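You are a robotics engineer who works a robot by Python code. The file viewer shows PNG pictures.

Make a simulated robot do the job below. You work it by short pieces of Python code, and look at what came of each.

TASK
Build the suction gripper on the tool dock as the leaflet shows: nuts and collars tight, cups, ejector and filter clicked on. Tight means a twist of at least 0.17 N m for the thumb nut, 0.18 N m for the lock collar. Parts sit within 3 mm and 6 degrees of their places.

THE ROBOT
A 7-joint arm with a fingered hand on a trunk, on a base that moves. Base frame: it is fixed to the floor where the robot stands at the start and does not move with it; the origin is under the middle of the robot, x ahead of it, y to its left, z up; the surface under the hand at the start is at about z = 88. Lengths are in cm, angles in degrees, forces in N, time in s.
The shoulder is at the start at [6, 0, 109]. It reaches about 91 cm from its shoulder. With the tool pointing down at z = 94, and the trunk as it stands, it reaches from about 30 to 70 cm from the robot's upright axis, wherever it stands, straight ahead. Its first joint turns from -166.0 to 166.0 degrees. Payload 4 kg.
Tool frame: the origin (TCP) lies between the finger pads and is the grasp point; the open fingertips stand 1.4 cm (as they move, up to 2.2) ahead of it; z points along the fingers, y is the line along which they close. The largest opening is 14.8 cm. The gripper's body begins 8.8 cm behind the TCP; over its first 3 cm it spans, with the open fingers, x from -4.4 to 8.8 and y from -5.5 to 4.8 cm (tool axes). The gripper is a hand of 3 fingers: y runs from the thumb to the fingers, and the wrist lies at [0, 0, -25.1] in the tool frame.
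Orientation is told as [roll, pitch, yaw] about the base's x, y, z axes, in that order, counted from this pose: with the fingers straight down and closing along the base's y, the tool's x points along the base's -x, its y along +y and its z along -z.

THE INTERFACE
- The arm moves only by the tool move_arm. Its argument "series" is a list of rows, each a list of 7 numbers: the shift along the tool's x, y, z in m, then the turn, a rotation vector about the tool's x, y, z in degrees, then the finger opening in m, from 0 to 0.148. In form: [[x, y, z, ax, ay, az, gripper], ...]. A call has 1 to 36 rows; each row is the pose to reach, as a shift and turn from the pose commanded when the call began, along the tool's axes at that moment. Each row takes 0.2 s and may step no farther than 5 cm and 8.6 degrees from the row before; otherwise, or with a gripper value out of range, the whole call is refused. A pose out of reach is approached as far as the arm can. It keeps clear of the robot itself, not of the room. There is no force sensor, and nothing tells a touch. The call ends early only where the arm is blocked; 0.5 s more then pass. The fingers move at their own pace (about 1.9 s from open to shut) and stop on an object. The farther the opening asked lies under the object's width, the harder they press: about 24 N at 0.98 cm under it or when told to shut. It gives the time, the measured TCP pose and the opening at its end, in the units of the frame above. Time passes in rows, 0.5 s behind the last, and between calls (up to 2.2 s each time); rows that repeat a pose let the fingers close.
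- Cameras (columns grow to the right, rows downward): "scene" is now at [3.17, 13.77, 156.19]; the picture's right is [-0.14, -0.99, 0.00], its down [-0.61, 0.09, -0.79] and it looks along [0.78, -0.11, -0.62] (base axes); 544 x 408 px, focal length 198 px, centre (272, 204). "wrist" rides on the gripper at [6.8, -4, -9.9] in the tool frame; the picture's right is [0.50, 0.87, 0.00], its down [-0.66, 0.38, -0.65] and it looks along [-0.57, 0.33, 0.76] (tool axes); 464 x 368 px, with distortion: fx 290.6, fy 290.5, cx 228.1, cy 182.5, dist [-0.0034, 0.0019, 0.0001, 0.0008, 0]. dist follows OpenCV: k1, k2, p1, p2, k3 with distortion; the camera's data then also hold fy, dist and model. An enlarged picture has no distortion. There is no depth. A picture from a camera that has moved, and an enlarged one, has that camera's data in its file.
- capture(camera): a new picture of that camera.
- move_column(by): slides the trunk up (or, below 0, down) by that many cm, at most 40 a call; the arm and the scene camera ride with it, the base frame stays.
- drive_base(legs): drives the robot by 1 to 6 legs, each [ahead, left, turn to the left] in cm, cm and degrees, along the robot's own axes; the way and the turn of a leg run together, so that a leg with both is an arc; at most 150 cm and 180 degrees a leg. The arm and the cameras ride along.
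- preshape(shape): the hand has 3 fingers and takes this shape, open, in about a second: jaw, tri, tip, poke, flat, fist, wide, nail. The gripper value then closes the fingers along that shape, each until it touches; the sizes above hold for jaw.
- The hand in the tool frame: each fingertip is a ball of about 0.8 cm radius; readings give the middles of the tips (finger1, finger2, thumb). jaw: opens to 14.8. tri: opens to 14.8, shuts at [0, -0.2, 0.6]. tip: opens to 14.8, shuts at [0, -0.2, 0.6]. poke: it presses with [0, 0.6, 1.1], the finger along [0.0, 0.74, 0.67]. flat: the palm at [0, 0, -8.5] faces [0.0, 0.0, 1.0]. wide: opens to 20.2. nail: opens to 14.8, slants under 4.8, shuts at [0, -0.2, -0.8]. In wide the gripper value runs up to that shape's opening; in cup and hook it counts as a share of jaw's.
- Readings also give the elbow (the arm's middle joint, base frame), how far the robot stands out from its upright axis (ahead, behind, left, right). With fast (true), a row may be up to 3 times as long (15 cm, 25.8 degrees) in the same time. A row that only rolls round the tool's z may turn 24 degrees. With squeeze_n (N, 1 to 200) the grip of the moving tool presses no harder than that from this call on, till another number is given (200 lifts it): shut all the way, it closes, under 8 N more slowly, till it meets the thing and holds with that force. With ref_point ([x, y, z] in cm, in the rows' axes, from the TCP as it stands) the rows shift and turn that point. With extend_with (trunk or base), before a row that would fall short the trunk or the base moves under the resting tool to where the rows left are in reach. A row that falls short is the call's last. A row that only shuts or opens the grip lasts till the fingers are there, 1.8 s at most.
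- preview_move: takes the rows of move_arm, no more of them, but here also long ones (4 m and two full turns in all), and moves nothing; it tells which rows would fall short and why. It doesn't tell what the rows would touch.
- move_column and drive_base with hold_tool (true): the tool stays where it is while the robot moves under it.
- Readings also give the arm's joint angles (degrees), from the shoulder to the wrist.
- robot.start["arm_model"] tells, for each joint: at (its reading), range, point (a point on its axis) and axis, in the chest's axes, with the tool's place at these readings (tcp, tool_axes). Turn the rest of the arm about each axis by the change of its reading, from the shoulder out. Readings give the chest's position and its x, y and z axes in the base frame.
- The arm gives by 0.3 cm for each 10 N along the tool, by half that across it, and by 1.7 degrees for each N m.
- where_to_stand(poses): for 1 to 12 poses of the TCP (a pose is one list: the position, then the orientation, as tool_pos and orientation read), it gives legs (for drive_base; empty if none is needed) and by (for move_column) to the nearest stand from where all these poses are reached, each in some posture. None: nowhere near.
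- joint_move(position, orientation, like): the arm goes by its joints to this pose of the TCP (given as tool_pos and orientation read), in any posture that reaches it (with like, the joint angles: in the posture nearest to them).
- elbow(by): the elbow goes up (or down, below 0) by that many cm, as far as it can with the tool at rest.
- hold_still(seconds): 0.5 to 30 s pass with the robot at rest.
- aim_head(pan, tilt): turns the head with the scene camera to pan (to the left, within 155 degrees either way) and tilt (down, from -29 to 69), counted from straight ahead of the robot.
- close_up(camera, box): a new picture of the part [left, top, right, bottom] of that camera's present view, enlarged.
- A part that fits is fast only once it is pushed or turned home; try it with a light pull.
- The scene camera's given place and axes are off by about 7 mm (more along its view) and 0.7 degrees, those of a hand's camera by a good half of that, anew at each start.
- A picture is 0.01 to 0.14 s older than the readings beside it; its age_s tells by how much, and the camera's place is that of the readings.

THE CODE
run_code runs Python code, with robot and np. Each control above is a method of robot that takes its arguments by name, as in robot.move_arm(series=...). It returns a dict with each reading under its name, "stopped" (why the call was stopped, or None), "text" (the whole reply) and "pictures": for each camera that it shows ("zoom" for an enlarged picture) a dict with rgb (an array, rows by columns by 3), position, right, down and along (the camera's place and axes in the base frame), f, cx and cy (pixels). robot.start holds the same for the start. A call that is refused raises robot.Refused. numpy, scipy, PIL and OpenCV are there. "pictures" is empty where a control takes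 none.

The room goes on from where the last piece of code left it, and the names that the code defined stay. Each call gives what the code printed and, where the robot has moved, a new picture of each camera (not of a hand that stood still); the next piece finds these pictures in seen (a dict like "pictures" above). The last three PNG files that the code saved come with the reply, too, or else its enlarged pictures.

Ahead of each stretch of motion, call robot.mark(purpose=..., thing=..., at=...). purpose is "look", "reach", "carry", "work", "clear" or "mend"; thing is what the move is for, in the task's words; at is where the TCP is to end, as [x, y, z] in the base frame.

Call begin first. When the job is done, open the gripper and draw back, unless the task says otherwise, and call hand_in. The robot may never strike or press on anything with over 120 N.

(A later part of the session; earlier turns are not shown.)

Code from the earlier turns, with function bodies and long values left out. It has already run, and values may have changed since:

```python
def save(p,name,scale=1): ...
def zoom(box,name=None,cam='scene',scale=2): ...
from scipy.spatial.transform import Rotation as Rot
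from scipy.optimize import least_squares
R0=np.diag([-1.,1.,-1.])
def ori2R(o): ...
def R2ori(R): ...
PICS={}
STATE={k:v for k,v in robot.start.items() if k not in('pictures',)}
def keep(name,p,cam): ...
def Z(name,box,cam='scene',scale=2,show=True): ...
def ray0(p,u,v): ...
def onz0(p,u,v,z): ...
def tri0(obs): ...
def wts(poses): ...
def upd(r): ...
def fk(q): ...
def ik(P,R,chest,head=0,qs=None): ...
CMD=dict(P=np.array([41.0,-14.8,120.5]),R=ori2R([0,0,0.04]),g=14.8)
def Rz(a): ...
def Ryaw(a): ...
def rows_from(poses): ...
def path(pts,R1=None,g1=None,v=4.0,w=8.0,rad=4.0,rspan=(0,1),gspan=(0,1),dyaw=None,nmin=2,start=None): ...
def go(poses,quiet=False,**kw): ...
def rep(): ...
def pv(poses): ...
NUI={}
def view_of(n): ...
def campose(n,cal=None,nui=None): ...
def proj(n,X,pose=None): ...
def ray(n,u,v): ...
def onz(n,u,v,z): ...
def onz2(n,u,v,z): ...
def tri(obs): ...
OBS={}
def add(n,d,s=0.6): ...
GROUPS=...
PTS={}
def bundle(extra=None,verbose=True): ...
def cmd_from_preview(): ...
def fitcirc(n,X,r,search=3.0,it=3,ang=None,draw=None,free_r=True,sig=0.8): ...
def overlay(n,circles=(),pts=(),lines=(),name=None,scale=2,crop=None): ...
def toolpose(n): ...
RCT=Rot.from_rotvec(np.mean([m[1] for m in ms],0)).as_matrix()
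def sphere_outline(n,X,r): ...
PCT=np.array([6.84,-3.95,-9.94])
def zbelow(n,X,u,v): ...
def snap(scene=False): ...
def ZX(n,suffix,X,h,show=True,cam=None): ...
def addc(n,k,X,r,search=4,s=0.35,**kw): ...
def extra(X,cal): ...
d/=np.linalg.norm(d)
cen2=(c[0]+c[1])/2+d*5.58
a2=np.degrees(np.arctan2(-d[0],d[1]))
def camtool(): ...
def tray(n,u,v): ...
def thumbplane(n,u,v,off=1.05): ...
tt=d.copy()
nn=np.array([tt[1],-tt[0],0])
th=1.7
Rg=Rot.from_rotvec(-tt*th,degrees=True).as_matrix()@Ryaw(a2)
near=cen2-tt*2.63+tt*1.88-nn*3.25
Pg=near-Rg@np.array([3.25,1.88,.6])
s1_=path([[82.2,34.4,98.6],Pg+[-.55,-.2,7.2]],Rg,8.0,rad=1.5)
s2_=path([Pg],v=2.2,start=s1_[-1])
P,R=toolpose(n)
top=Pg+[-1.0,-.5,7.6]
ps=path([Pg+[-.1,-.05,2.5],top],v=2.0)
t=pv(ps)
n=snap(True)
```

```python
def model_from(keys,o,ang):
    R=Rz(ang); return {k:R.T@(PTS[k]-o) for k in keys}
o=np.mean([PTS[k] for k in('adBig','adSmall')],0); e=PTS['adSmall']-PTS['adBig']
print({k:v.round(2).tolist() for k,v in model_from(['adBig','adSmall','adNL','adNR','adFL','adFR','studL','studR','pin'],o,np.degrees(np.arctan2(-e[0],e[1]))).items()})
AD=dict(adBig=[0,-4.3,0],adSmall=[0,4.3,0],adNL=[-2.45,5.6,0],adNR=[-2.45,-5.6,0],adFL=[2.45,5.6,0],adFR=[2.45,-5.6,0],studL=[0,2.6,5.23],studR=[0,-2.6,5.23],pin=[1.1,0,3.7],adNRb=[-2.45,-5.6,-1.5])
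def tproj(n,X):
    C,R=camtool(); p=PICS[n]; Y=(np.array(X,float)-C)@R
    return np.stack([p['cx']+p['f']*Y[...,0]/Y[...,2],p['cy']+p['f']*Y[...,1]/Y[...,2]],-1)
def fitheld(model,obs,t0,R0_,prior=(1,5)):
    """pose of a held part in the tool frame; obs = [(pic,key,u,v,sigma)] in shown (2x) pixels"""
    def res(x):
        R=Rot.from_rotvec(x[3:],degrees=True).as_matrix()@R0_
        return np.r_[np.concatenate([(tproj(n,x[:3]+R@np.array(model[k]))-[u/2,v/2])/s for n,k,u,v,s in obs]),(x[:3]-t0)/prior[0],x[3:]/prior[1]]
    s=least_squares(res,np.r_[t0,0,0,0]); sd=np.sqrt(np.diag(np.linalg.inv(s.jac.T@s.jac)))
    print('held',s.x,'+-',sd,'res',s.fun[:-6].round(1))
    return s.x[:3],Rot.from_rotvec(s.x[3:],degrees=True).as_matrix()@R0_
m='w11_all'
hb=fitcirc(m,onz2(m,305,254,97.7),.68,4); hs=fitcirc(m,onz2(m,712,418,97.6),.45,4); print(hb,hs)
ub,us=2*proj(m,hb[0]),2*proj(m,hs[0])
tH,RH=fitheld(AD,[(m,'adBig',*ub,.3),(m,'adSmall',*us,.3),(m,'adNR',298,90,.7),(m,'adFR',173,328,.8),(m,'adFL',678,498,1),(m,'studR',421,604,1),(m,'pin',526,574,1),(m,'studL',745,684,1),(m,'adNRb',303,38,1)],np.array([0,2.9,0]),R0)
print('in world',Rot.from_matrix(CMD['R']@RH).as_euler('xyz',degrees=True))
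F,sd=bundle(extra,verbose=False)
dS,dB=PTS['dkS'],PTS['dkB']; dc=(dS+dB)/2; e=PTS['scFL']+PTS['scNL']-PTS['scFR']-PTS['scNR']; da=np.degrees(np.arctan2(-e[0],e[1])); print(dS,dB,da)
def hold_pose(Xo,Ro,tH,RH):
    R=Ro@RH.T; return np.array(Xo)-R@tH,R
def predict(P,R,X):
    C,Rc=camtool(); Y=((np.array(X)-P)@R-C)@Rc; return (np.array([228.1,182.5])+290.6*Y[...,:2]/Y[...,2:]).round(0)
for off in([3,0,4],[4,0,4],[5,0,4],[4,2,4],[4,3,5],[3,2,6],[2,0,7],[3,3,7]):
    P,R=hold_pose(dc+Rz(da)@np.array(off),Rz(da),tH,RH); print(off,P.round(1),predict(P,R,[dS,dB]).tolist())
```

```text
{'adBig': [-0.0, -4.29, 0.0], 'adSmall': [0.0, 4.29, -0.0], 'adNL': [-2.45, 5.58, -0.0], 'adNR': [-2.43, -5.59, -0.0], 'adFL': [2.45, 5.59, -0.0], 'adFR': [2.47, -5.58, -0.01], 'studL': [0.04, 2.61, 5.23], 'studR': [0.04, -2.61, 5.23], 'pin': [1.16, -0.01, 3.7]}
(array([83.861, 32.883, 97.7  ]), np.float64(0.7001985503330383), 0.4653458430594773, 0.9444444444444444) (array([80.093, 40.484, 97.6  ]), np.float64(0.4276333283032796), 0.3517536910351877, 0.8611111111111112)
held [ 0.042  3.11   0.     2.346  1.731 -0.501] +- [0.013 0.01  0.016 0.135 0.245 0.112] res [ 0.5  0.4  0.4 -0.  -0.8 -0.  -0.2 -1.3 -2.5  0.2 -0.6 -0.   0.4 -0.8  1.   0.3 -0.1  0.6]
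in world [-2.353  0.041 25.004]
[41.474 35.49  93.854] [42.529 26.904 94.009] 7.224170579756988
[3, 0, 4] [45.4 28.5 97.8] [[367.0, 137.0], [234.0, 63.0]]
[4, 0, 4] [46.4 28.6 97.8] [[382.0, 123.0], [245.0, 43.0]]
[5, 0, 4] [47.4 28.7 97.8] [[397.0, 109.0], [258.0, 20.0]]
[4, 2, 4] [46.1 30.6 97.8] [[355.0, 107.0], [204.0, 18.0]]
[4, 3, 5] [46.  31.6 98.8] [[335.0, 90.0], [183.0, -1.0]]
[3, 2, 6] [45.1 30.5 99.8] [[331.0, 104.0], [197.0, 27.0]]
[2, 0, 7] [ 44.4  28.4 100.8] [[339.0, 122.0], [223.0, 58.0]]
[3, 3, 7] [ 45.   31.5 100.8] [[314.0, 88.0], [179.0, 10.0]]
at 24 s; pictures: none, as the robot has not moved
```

```python
Ph,Rh=hold_pose(dc+Rz(da)@np.array([3.3,2.2,8]),Rz(da),tH,RH); print(Ph,R2ori(Rh),predict(Ph,Rh,[dS,dB]))
Pf,Rf=hold_pose(dc+[0,0,.3],Rz(da),tH,RH); print(Pf, ik(Pf,Rf,np.array(STATE['chest position']),qs=[-40,10,0,140,0,30,-50]))
ps=path([[72,33,102],Ph],Rh,v=4.2,rad=8)
pv(ps+path([Pf+[0,0,3],Pf],start=ps[-1]))
robot.mark(purpose='carry',thing='adapter plate',at=Ph.round(1).tolist())
r=go(ps); n=snap(True)
Z(n+'_all',[120,70,400,345],'wrist'); Z(n+'_pins',[160,0,350,150],'wrist')
```

```text
[ 45.406  30.713 101.805] [ 2.355 -1.72   6.687] [[323.  83.]
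 [198.   8.]]
[42.409 28.116 94.105] (array([-36.6,  10.9,   0. , 146.9,   3.5,  19.6, -63.4]), 0.0)
17 rows; every row is in reach
fingertips at the last pose, as now bent (base frame): [[39.3, 29.5, 93.6], [45.2, 30.3, 93.8], [42.8, 25.1, 93.6]]
t 27.9 pos [45.39, 30.64, 101.8] err [-0.02 -0.07 -0.01] ori [2.5, -1.6, 6.7] cmd [ 2.35 -1.72  6.69] open 5.33 
  tips [[3.03, 1.72, 0.44], [-2.98, 1.8, 0.52], [0.01, -2.94, 0.37]] q [-40.4, 3.1, -3.7, 135.8, 2.6, 38.6, -62.1] chest [15.24, 11.76, 115.34]
w12 tool [ 45.397  30.604 101.797] -cmd [-0.009 -0.109 -0.009] rot [0.135 0.313 0.054]
at 28 s; pictures: scene, wrist, w12_all.png, w12_pins.png
```

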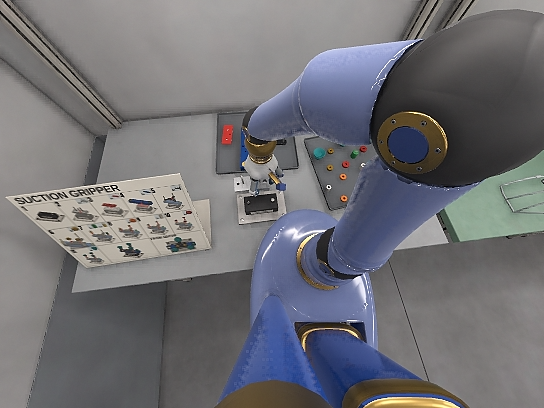

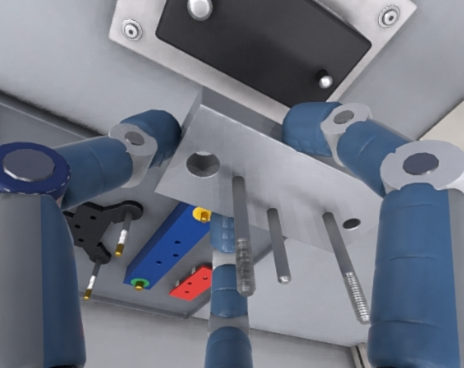

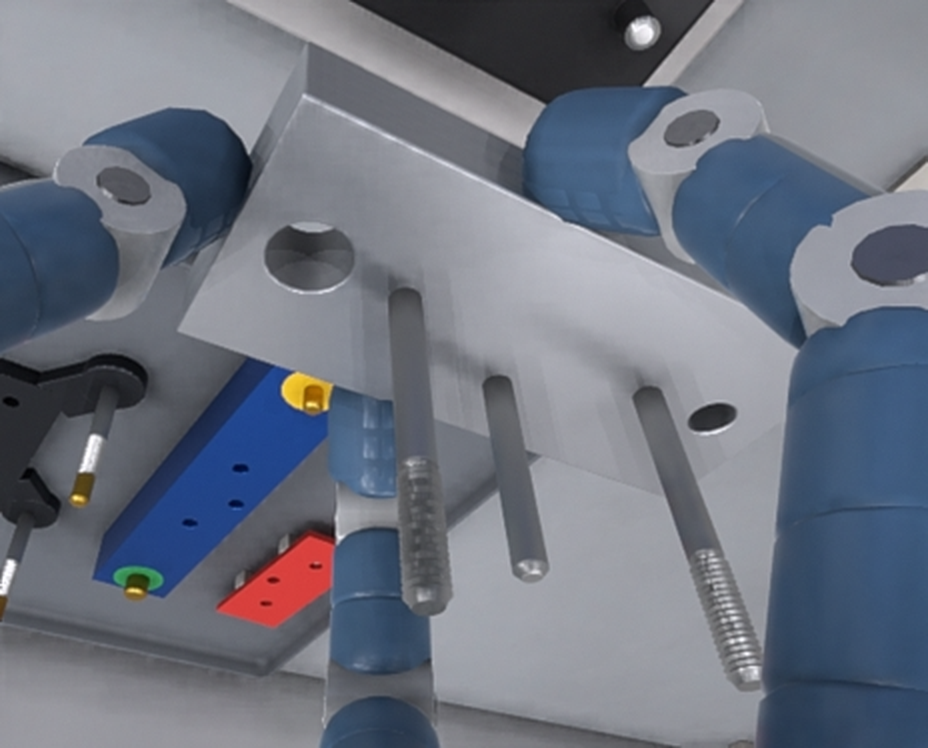

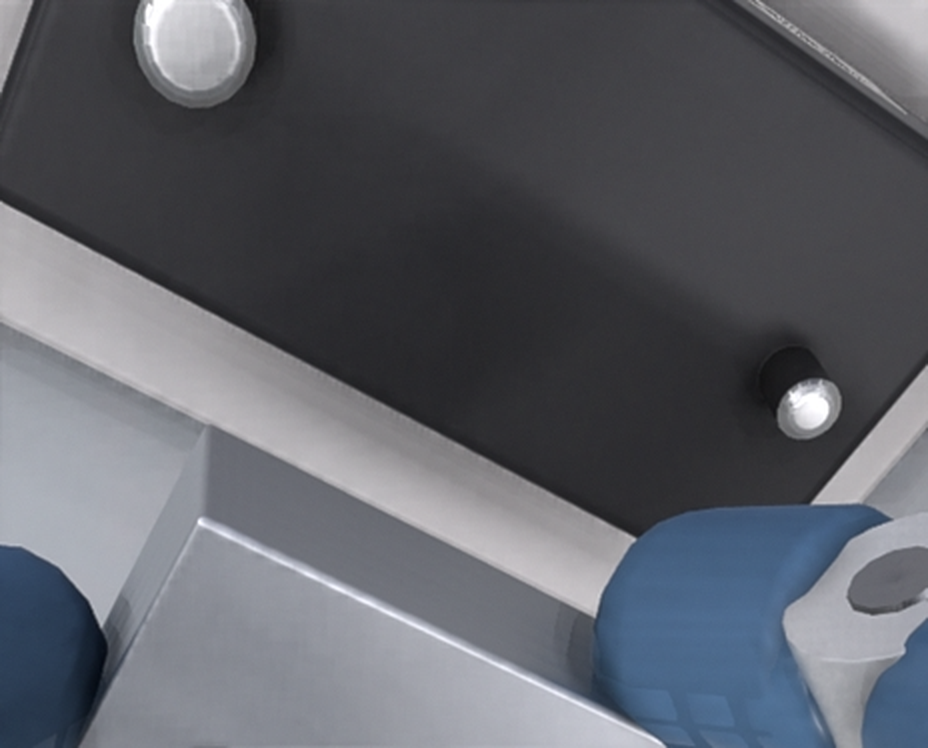

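```python
def blend(n):
    """replace a wrist view's given pose by a mix of commanded pose, reading and given camera place (each has its own noise)"""
    p=PICS[n]
    if 'blend' not in p:
        campose(n); Rc=p['Rg']@RCT.T; Pc=p['position']-Rc@PCT
        Pr=np.array(p['state']['tool_pos']); Rr=ori2R(p['state']['orientation'])
        if 'cmd' in p and p.get('free',True):
            P=(Pc+Pr+2*p['cmd']['P'])/4; R=Rot.from_matrix([Rc,Rr,p['cmd']['R']]).mean().as_matrix()
        else: P=(Pc+Pr)/2; R=Rot.from_matrix([Rc,Rr]).mean().as_matrix()
        p['blend']=(P,R)
    P,R=p['blend']
    for m,q in PICS.items():
        if view_of(m)==n: q['Rg']=R@RCT; q['position']=P+R@PCT
for v in [k for k in PICS if k[0]=='w' and '_' not in k]: blend(v); NUI.pop(v,None)
ZX('w12','scFR',PTS['scFR'],35); ZX('w12','scFL',PTS['scFL'],35); Z('w12_tray',[45,185,225,328],'wrist')
```

```text
at 28 s; pictures: w12_scFR.png, w12_scFL.png, w12_tray.png
```

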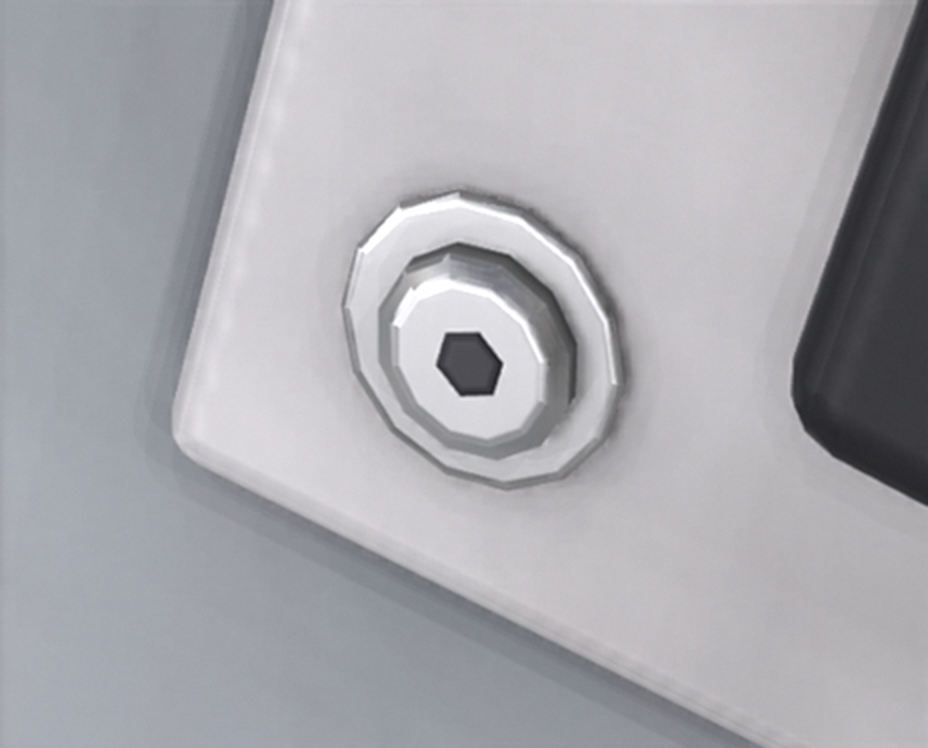

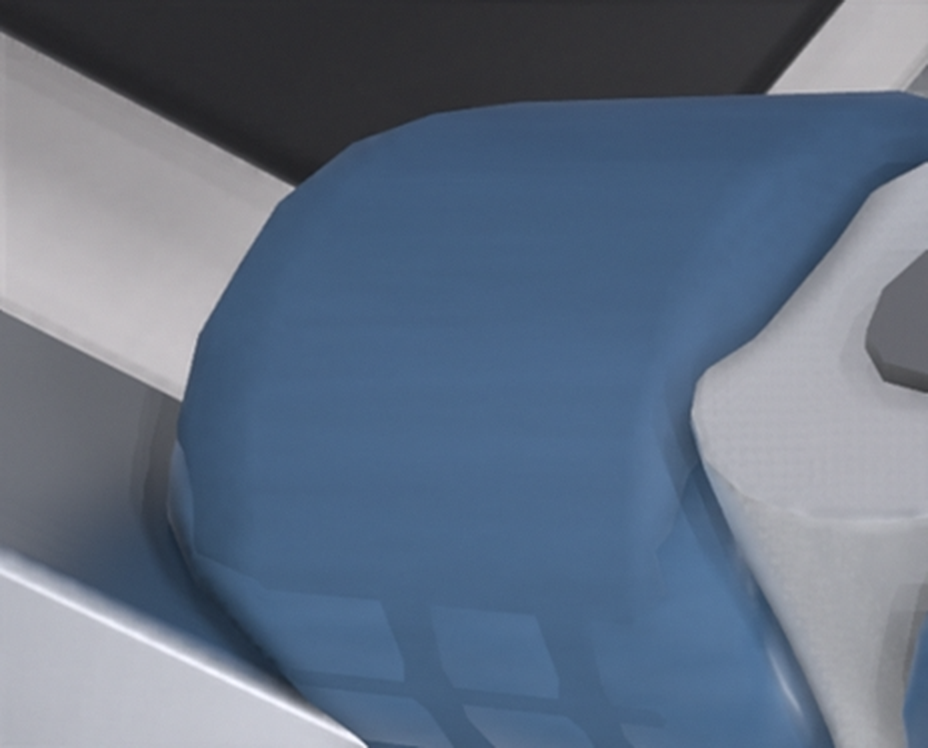

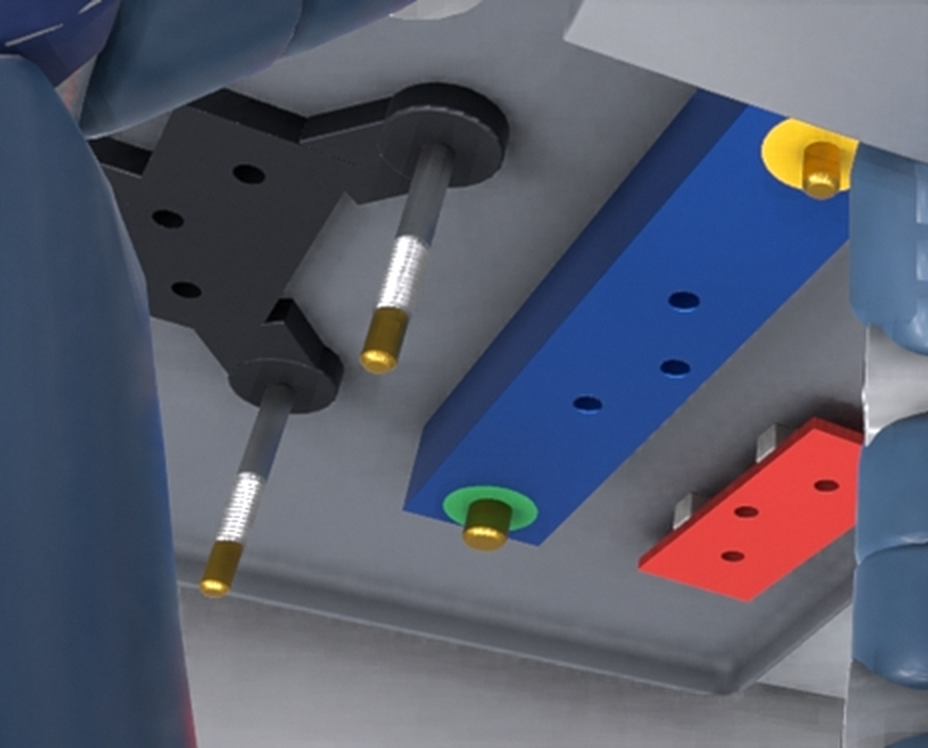

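```python
m=ZX('w12','scNL',PTS['scNL'],30)
def darkblob(n,X,rad,thr=0.5,bright=False):
    """centroid of the dark spot near the projection of X (continuous px)"""
    im=np.asarray(PICS[n]['rgb'],float).mean(2); u,v=proj(n,X)
    if bright: im=255-im
    yy,xx=np.mgrid[:im.shape[0],:im.shape[1]]
    for i in range(4):
        M=(xx+.5-u)**2+(yy+.5-v)**2<rad**2; lo,hi=np.percentile(im[M],[3,80]); w=np.clip((hi-im)/(hi-lo)-.25,0,.5)*M
        u,v=((xx+.5)*w).sum()/w.sum(),((yy+.5)*w).sum()/w.sum()
    return u,v
add('w12_scFR',dict(scFR=(470,364)),1.5)
for k in('h1','h2','h3','bh1','bh2','bh3','gh1','gh2','gh3'):
    addc('w12_tray',k,onz2('w12_tray',*dict(h1=(248,174),h2=(168,218),h3=(186,290),bh1=(587,404),bh2=(675,368),bh3=(684,300),gh1=(732,556),gh2=(746,512),gh3=(826,486))[k],PTS[k][2]),.345,3)
add('w12_tray',dict(mFR=(403,510),mFL=(540,546)),.7)
cB=fitcirc('w12_pins',onz2('w12_pins',195,38,93.9),.6,5); cS=fitcirc('w12_pins',onz2('w12_pins',809,406,93.9),.37,4); print(cB,cS)
cB2=fitcirc('w12_pins',onz2('w12_pins',193,40,94.0),.42,3); cS2=fitcirc('w12_pins',onz2('w12_pins',810,411,94.0),.19,2); print(cB2,cS2)
overlay('w12_pins',circles=[cB[:2],cS[:2],cB2[:2],cS2[:2]])
```

```text
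w12_tray h1 [68.758 28.718 89.251] r 0.335 rms 0.24 used 1.00
w12_tray h2 [71.397 27.728 89.25 ] r 0.335 rms 0.24 used 1.00
w12_tray h3 [73.943 28.934 89.252] r 0.333 rms 0.21 used 1.00
w12_tray bh1 [70.35  38.257 91.017] r 0.327 rms 0.40 used 1.00
w12_tray bh2 [67.713 39.258 91.018] r 0.331 rms 0.41 used 1.00
w12_tray bh3 [65.167 38.069 91.02 ] r 0.334 rms 0.32 used 1.00
w12_tray gh1 [77.731 46.704 89.692] r 0.338 rms 0.28 used 1.00
w12_tray gh2 [75.121 45.605 89.692] r 0.346 rms 0.29 used 1.00
w12_tray gh3 [72.531 46.719 89.692] r 0.342 rms 0.26 used 1.00
(array([42.406, 26.978, 93.9  ]), np.float64(0.6080508303169258), 0.40928633153214106, 0.5) (array([41.3  , 35.532, 93.9  ]), np.float64(0.40419534281934544), 0.19882474205957812, 0.9861111111111112)
(array([42.439, 26.93 , 94.   ]), np.float64(0.44982477388545883), 0.43144629644883464, 0.5138888888888888) (array([41.297, 35.536, 94.   ]), np.float64(0.21462587084378143), 0.2623180597630286, 0.75)
at 28 s; pictures: w12_scNL.png, w12_pins.png
```

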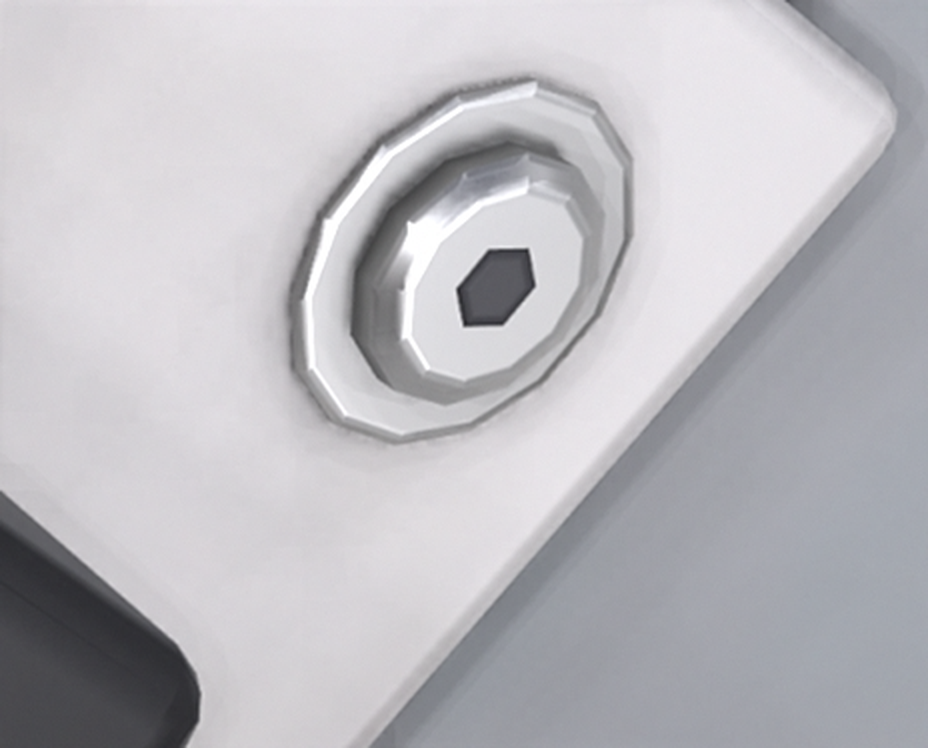

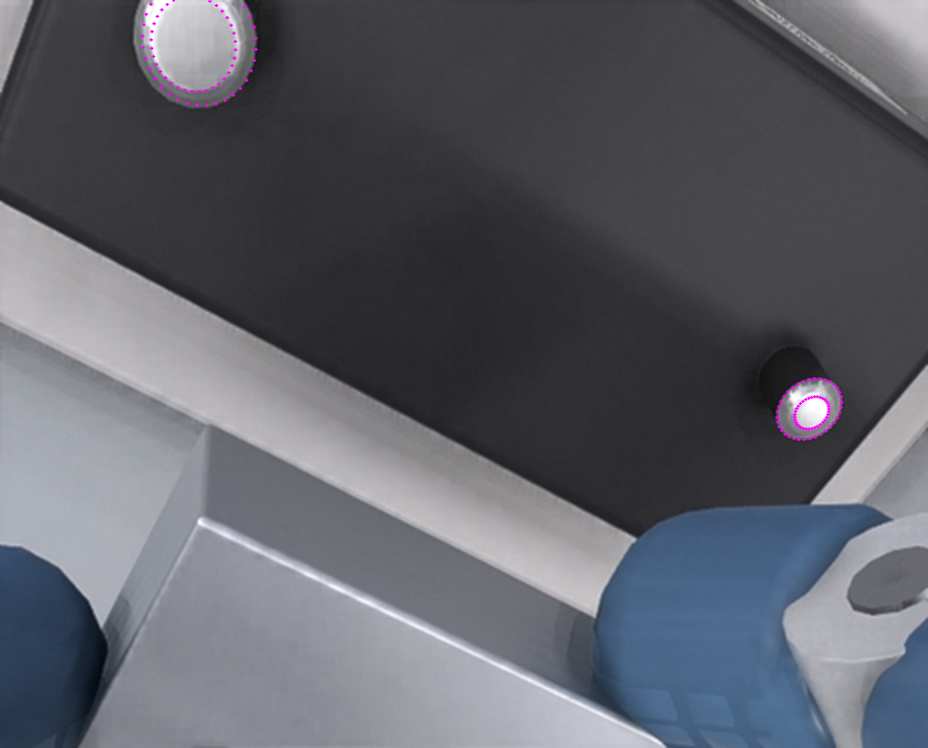

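```python
add('w12_scNL',dict(scNL=(497,288)),1.5); add('w12_pins',dict(dkS=(811,412),dkB=(194,40)),.5)
for m in('s8_dock','s3_dock'):
    for k in('scFL','scFR','scNL','scNR'):
        u,v=darkblob(m,PTS[k],5); OBS[(m,k)]=(u,v,.5)
GROUPS+= [['dkS','dkB'],['scFL','scFR','scNL','scNR']]
def extra2(X,cal):
    return extra(X,cal)+[(np.linalg.norm(X['dkS']-X['dkB'])-np.linalg.norm(X['adSmall']-X['adBig']))/.01]
F,sd=bundle(extra2)
for k in('dkS','dkB','scFL','scFR','scNL','scNR','adBig','h1','gh1','bh1'): print(k,PTS[k].round(3),sd[F.index(k)].round(2))
print('pin base',zbelow('w12_pins',PTS['dkS'],791,377))
m='w12_all'
AD.update(adBig=[0,-4.29,0],adSmall=[0,4.29,0],adNL=[-2.45,5.59,0],adNR=[-2.45,-5.59,0],adFL=[2.45,5.59,0],adFR=[2.45,-5.59,0],pin=[1.13,0,3.7],adNRb=[-2.45,-5.59,-1.5])
hb=fitcirc(m,onz2(m,310,258,101.8),.68,4); hs=fitcirc(m,onz2(m,712,418,101.8),.45,4); print(hb,hs)
ub,us=2*proj(m,hb[0]),2*proj(m,hs[0])
tH,RH=fitheld(AD,[(m,'adBig',*ub,.3),(m,'adSmall',*us,.3),('w12_pins','adNR',201,519,.7),(m,'adFR',178,331,.8),(m,'adFL',679,498,1.5),(m,'studR',430,606,1),(m,'pin',532,576,1),(m,'studL',748,684,1),('w12_pins','adNRb',207,427,1.2)],np.array([0,3.1,0]),R0)
Pt,Rt=toolpose('w12'); print('adapter now',Pt+Rt@tH,Rot.from_matrix(Rt@RH).as_euler('xyz',degrees=True), 'tool-cmd',Pt-CMD['P'],Rot.from_matrix(Rt@CMD['R'].T).as_rotvec(degrees=True))
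```

```text
scene [-0.128 -0.015 -0.296  0.503 -0.098 -0.26 ] +- [0.112 0.112 0.121 0.078 0.081 0.083]
wrist [ 0.163 -0.054  0.015  0.009 -0.423  0.303] +- [0.033 0.041 0.065 0.063 0.065 0.078]
s1 [ 0.012  0.025  0.006  0.005 -0.039  0.049]
s3 [-0.012 -0.006  0.011  0.002  0.009 -0.023]
s5 [-0.024 -0.024 -0.003  0.022  0.001 -0.031]
s6 [-0.005 -0.002 -0.002 -0.001 -0.003 -0.   ]
s8 [-0.002 -0.001 -0.004 -0.019  0.018  0.001]
w0 [ 0.009 -0.01  -0.027 -0.026  0.034 -0.031]
w12 [ 0.011 -0.     0.017  0.02  -0.021  0.007]
w3 [ 0.022 -0.019 -0.013 -0.043 -0.013 -0.086]
w4 [-0.009  0.035  0.001  0.03   0.006  0.056]
w5 [-0.015  0.006  0.028  0.026  0.011 -0.046]
w6 [-0.02  -0.016  0.005 -0.056 -0.026  0.02 ]
s1_tray2 rms 0.38 worst filt 0.9
w0_tray2 rms 0.28 worst nut2 0.6
s1_tray1 rms 0.65 worst studL 1.8
w0_tray1 rms 0.78 worst pin 1.6
s3_tray2 rms 0.25 worst green 0.4
s3_tray1 rms 0.47 worst mFR 1.1
w3_tray1 rms 0.38 worst stemB 0.8
w4_tray2 rms 0.43 worst filt 0.9
w4_sp rms 0.51 worst stemB 1.0
w5_sp rms 0.68 worst stemB 1.2
w5_ad rms 0.52 worst stemC 1.0
s5_tray1 rms 0.56 worst adNL 1.2
w6_all rms 0.21 worst adNR 0.3
s6_ad rms 0.59 worst stemC 1.1
w6_top rms 0.44 worst adFL 0.6
w6_studs rms 0.69 worst adFR 1.2
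s8_dock rms 0.26 worst dkB 0.4
s3_dock rms 0.69 worst dkS 1.3
w12_scFR rms 0.87 worst scFR 0.9
w12_tray rms 0.23 worst mFL 0.6
w12_scNL rms 1.16 worst scNL 1.2
w12_pins rms 0.40 worst dkS 0.5
dkS [41.284 35.417 94.173] [0.06 0.05 0.08]
dkB [42.389 26.892 94.173] [0.06 0.04 0.08]
scFL [45.411 39.265 89.613] [0.07 0.05 0.09]
scFR [47.372 24.182 89.614] [0.06 0.04 0.09]
scNL [36.282 38.066 89.613] [0.06 0.05 0.09]
scNR [38.254 23.006 89.613] [0.06 0.05 0.09]
adBig [84.986 30.721 90.013] [0.05 0.05 0.07]
h1 [68.878 28.745 89.217] [0.05 0.04 0.07]
gh1 [77.836 46.77  89.688] [0.07 0.06 0.08]
bh1 [70.493 38.332 90.989] [0.06 0.05 0.07]
pin base 93.16
(array([ 45.679,  29.613, 101.8  ]), np.float64(0.7041110204094357), 0.30937704115395626, 0.9444444444444444) (array([ 44.578,  38.229, 101.8  ]), np.float64(0.444603405381021), 0.3790051598447946, 0.9861111111111112)
held [ 0.008  3.174  0.021  2.789  1.439 -0.262] +- [0.012 0.009 0.015 0.134 0.237 0.097] res [ 1.9  0.5 -0.1  0.1 -1.3 -0.1 -1.  -1.  -2.3  0.1 -0.5  0.2 -0.9 -0.7  1.5 -0.1  0.  -0.1]
adapter now [ 45.033  33.82  101.939] [-0.316 -0.171  7.004] tool-cmd [ 0.008 -0.042  0.017] [0.108 0.129 0.03 ]
at 28 s; pictures: none, as the robot has not moved
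```

```python
dS,dB=PTS['dkS'].copy(),PTS['dkB'].copy(); dc=(dS+dB)/2; e=dS-dB; da=np.degrees(np.arctan2(-e[0],e[1])); print(dc,da)
def cmd_for(Xo,Ro,tH,RH,n):
    """commanded pose that puts the held part at Xo,Ro, keeping the tracking error seen in view n"""
    P,R=hold_pose(Xo,Ro,tH,RH); Pt,Rt=toolpose(n); c=PICS[n]['cmd']
    return P-(Pt-c['P']), (c['R']@Rt.T)@R
P1,R1=cmd_for([dc[0],dc[1],94.17+1.5+.45],Rz(da),tH,RH,'w12')
ps=path([P1+[0,0,2.5],P1],R1,v=2.2,rad=2.5,rspan=(0,.7)); pv(ps+path([P1-[0,0,1.7]],start=ps[-1]))
robot.mark(purpose='carry',thing='adapter plate',at=P1.round(1).tolist())
r=go(ps); n=snap(True); blend(n)
Z(n+'_all',[120,70,400,345],'wrist'); ZX(n.replace('w','s'),'dock',dc,30)
```

```text
[41.837 31.155 94.173] 7.380048136193365
8 rows; every row is in reach
fingertips at the last pose, as now bent (base frame): [[39.1, 29.5, 93.8], [45.0, 30.2, 93.9], [42.6, 25.1, 93.7]]
t 29.6 pos [42.21, 27.98, 95.9] err [-0.02 -0.07 -0.07] ori [2.5, -1.4, 7.0] cmd [ 2.67 -1.55  7.06] open 5.33 
  tips [[3.03, 1.72, 0.44], [-2.98, 1.8, 0.52], [0.01, -2.94, 0.37]] q [-39.4, 7.1, -3.2, 146.6, 4.7, 23.9, -65.1] chest [15.25, 11.77, 115.34]
w13 tool [42.177 28.067 95.982] -cmd [-0.053  0.016  0.013] rot [-0.052  0.055 -0.016]
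at 30 s; pictures: scene, wrist, w13_all.png, s13_dock.png
```

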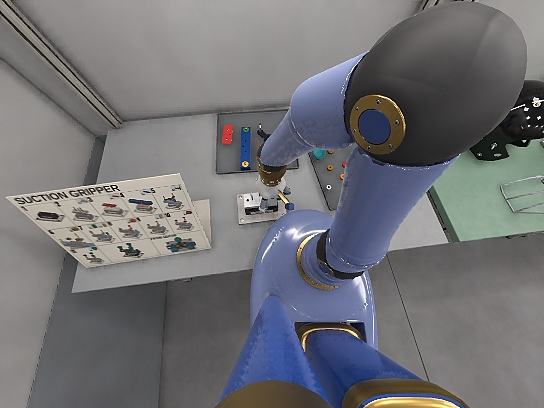

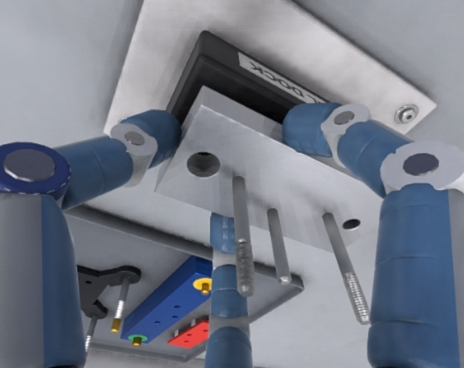

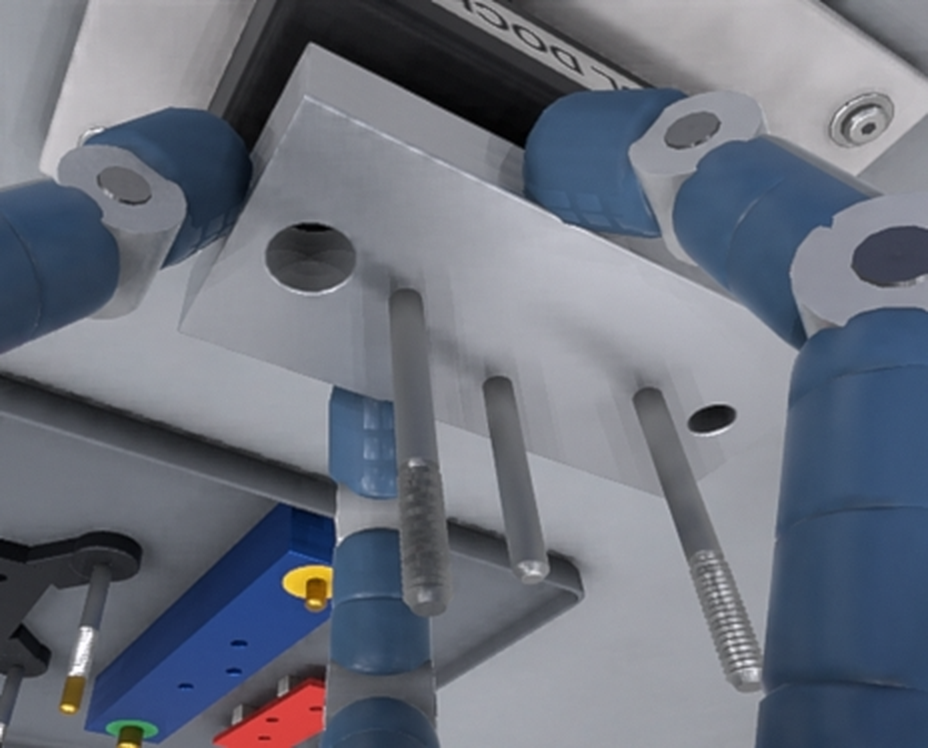

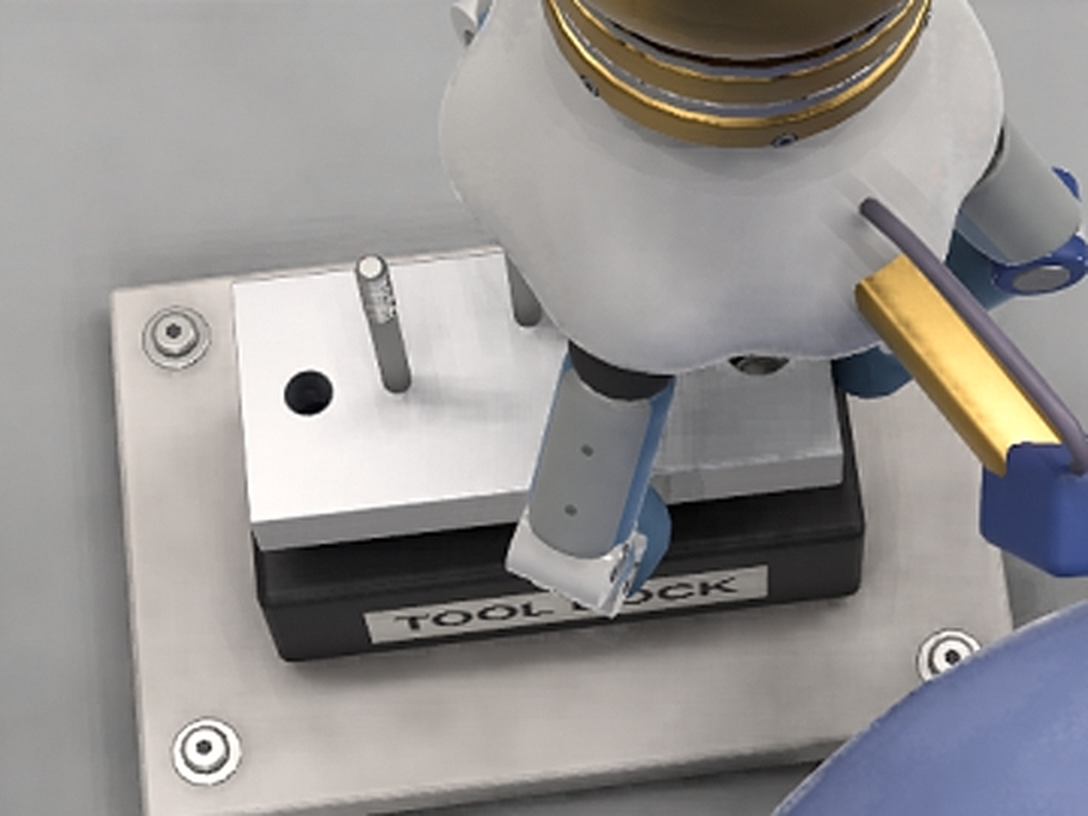

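```python
m='s13_dock'
print('scene hole',fitcirc(m,[dS[0],dS[1],96.12],.45,5),'pin',dS)
for k in('scFL','scNL'): u,v=darkblob(m,PTS[k],5); print(k,onz(m,u,v,PTS[k][2])-PTS[k])
m=ZX('w13','scNL',PTS['scNL'],25,show=False); u,v=darkblob(m,PTS['scNL'],22); print('wrist scNL',onz(m,u,v,PTS['scNL'][2])-PTS['scNL']); OBS[(m,'scNL')]=(u,v,1.5)
m='w13_all'
print(fitcirc(m,[dB[0],dB[1],96.12],.68,5),dB); print(fitcirc(m,[dS[0],dS[1],96.12],.45,5),dS)
```

```text
scene hole (array([41.317, 35.497, 96.12 ]), np.float64(0.4571726922594869), 0.2145758762859984, 1.0) pin [41.284 35.417 94.173]
scFL [0.035 0.02  0.   ]
scNL [0.036 0.026 0.   ]
wrist scNL [-0.016  0.073  0.   ]
(array([42.338, 26.966, 96.12 ]), np.float64(0.6925626803296068), 0.27730301896164494, 1.0) [42.389 26.892 94.173]
(array([41.235, 35.456, 96.12 ]), np.float64(0.4342591128557097), 0.38472015775784596, 0.9861111111111112) [41.284 35.417 94.173]
at 30 s; pictures: 175_zoom.png
```

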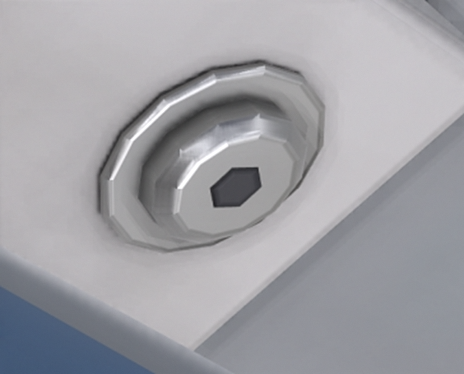

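```python
P2=CMD['P']+[.02,-.02,-1.6]
robot.mark(purpose='carry',thing='adapter plate',at=P2.round(1).tolist())
r=go(path([P2],v=.4)); n=snap(True); blend(n)
Z(n+'_all',[120,70,400,345],'wrist'); ZX(n.replace('w','s'),'dock',dc,30)
m=n+'_all'; print(fitcirc(m,[dB[0],dB[1],94.6],.68,5),dB); print(fitcirc(m,[dS[0],dS[1],94.6],.45,5),dS)
```

```text
t 31.4 pos [42.2, 28.11, 94.51] err [-0.05  0.08  0.14] ori [2.6, -1.4, 7.0] cmd [ 2.67 -1.55  7.06] open 5.42 
  tips [[3.03, 1.72, 0.44], [-2.9, 1.8, 0.49], [0.01, -2.94, 0.37]] q [-38.8, 10.2, -2.7, 146.9, 5.9, 20.6, -66.4] chest [15.21, 11.73, 115.35]
w14 tool [42.304 28.038 94.563] -cmd [0.054 0.007 0.194] rot [-0.011  0.164 -0.07 ]
(array([42.512, 26.963, 94.6  ]), np.float64(0.7028079234263771), 0.22723216378699557, 1.0) [42.389 26.892 94.173]
(array([41.396, 35.594, 94.6  ]), np.float64(0.44153144809486616), 0.39951873371036567, 1.0) [41.284 35.417 94.173]
at 31 s; pictures: scene, wrist, w14_all.png, s14_dock.png
```

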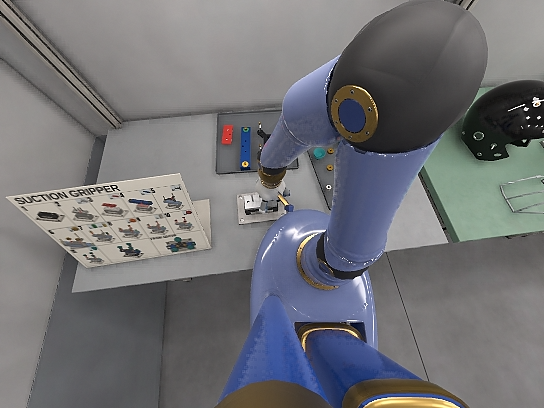

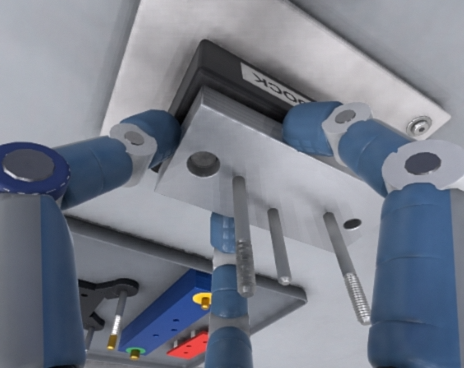

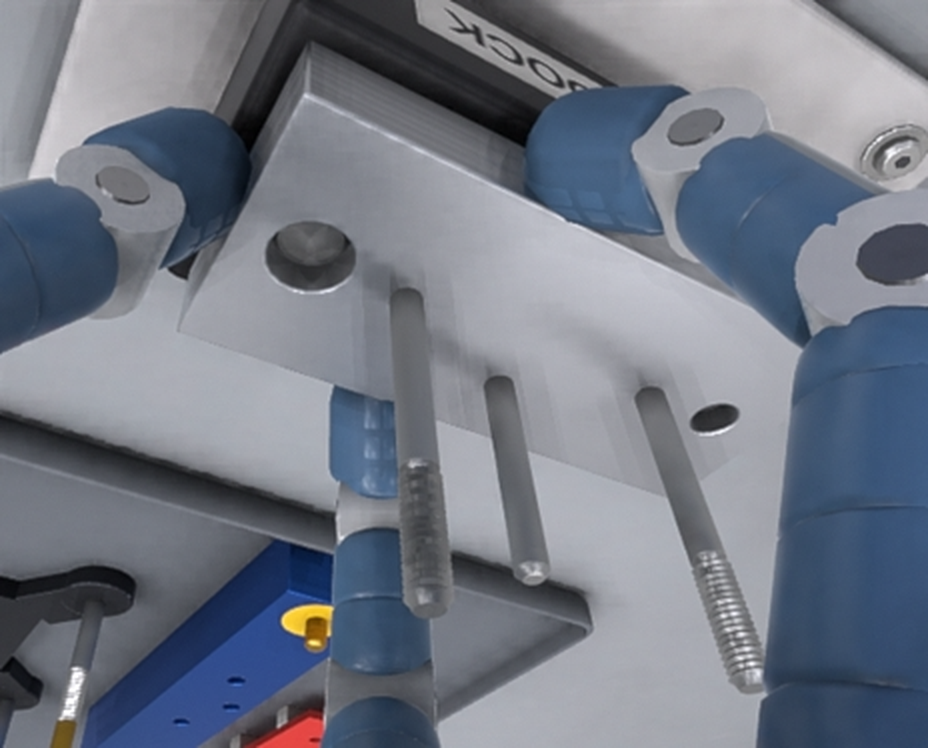

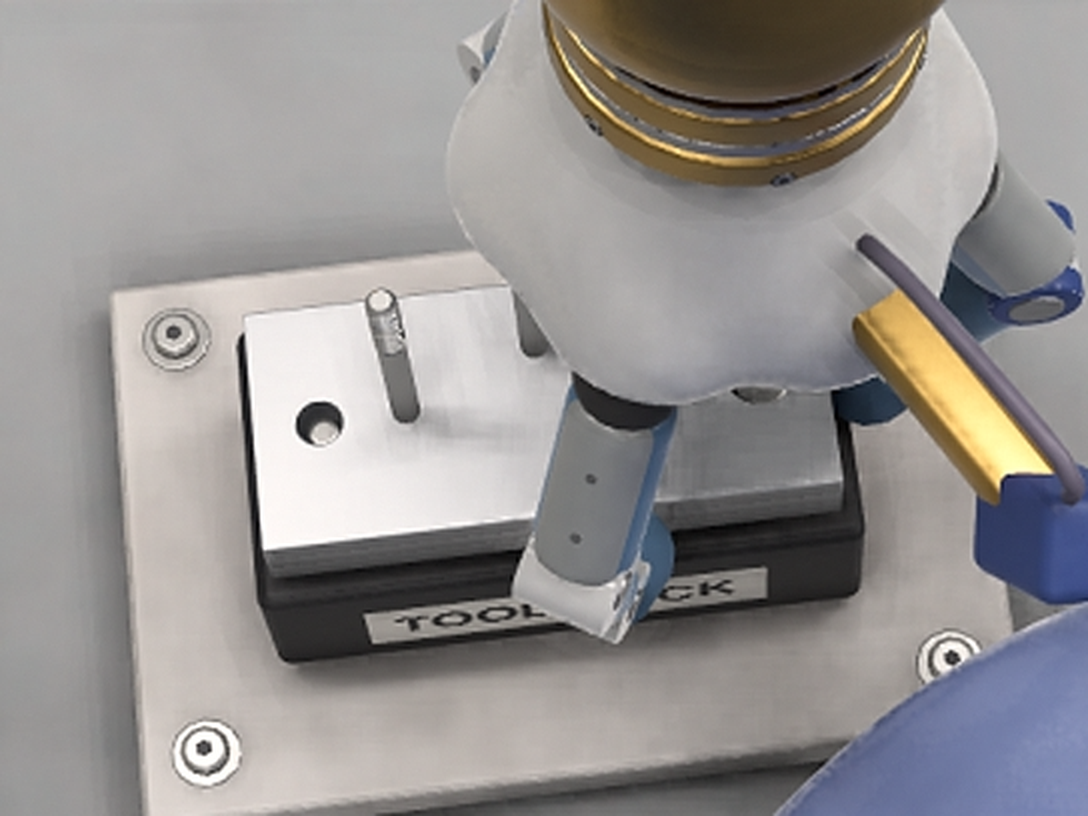

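```python
keep('s14',robot.capture(camera='scene')['pictures']['scene'],'scene')
m=ZX('s14','g',PTS['gh2']+[0,1,0],17)
for k in('gh1','gh2','gh3'): print(k,fitcirc(m,PTS[k],.34,6))
print('top',[onz2('s5_tray1',u,v,89.69).round(2) for u,v in [(247,265),(341,265),(322,456),(224,456)]])
print('rim',[onz2('s5_tray1',u,v,89.5).round(2) for u,v in [(178,250),(170,500),(166,700)]])
print(tri([('s5_tray1',183,140),('w12_tray',733,690)]))
print('supports',[onz2('w12_tray',u,v,89.42).round(2) for u,v in [(675,529),(690,520),(758,461),(774,452)]])
```

```text
gh1 (array([77.832, 46.786, 89.688]), np.float64(0.35694357221433454), 0.3547724159690418, 0.9861111111111112)
gh2 (array([75.228, 45.69 , 89.687]), np.float64(0.358948007025446), 0.3157743825068853, 1.0)
gh3 (array([72.633, 46.803, 89.687]), np.float64(0.3616325349905808), 0.2726766389583646, 1.0)
top [array([80.15, 48.72, 89.69]), array([80.17, 44.72, 89.69]), array([70.22, 44.74, 89.69]), array([70.21, 48.73, 89.69])]
rim [array([81.14, 51.81, 89.5 ]), array([68.17, 50.77, 89.5 ]), array([58.76, 49.92, 89.5 ])]
(array([87.459, 52.366, 89.299]), [0.09, 0.09])
supports [array([77.78, 44.69, 89.42]), array([77.04, 44.79, 89.42]), array([72.96, 44.67, 89.42]), array([72.28, 44.79, 89.42])]
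at 31 s; pictures: s14_g.png
```

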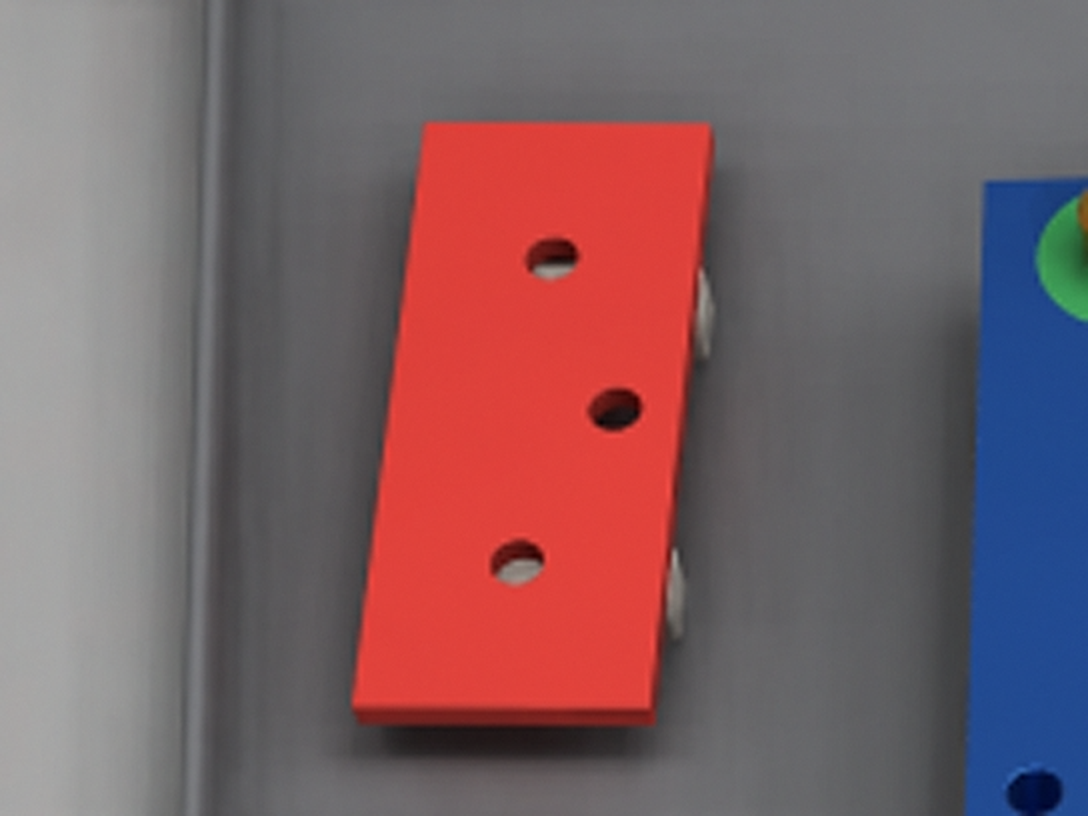

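```python
P0=CMD['P'].copy()
robot.mark(purpose='clear',thing='adapter plate',at=(P0+[0,0,7]).round(1).tolist())
r=go([(P0+[0,0,.1],CMD['R'],7.0)]*3,quiet=True)
gc=(PTS['gh1']+PTS['gh3'])/2; e=PTS['gh1']-PTS['gh3']; ga=np.degrees(np.arctan2(e[1],e[0])); print(gc,ga)
Pg=gc-Rz(ga)@[2.62,0,0]; Pg[2]=90.06; Rg=Ryaw(ga-90)
Pa=Pg+[0,0,1.9]
ps=path([P0+[0,0,10.5],Pg+[-3,-2,11],Pa],Rg,5.75,v=4.4,rad=[3.0,7],rspan=(.15,.85),gspan=(.15,.5)); pv(ps)
robot.mark(purpose='reach',thing='gasket',at=Pa.round(1).tolist())
r=go(ps); n=snap(True); blend(n)
Z(n+'_all',[90,20,390,258],'wrist'); ZX(n.replace('w','s'),'dock',dc,27)
```

```text
[75.236 46.781 89.687] -0.23756769546021644
21 rows; every row is in reach
fingertips at the last pose, as now bent (base frame): [[74.8, 50.6, 91.5], [74.7, 43.1, 91.5], [68.4, 46.8, 91.4]]
t 37.3 pos [72.67, 46.73, 91.98] err [ 0.05 -0.06  0.02] ori [0.2, 0.1, -90.2] cmd [ -0.     0.   -90.24] open 5.6 
  tips [[3.25, 1.77, 0.62], [-3.21, 1.81, 0.6], [0.01, -3.62, 0.6]] q [-40.7, 62.6, -14.5, 54.3, 14.2, 64.4, 28.0] chest [15.24, 11.77, 115.35]
w15 tool [72.681 46.632 92.062] -cmd [ 0.066 -0.16   0.102] rot [ 0.029 -0.37   0.048]
at 37 s; pictures: scene, wrist, w15_all.png, s15_dock.png
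```

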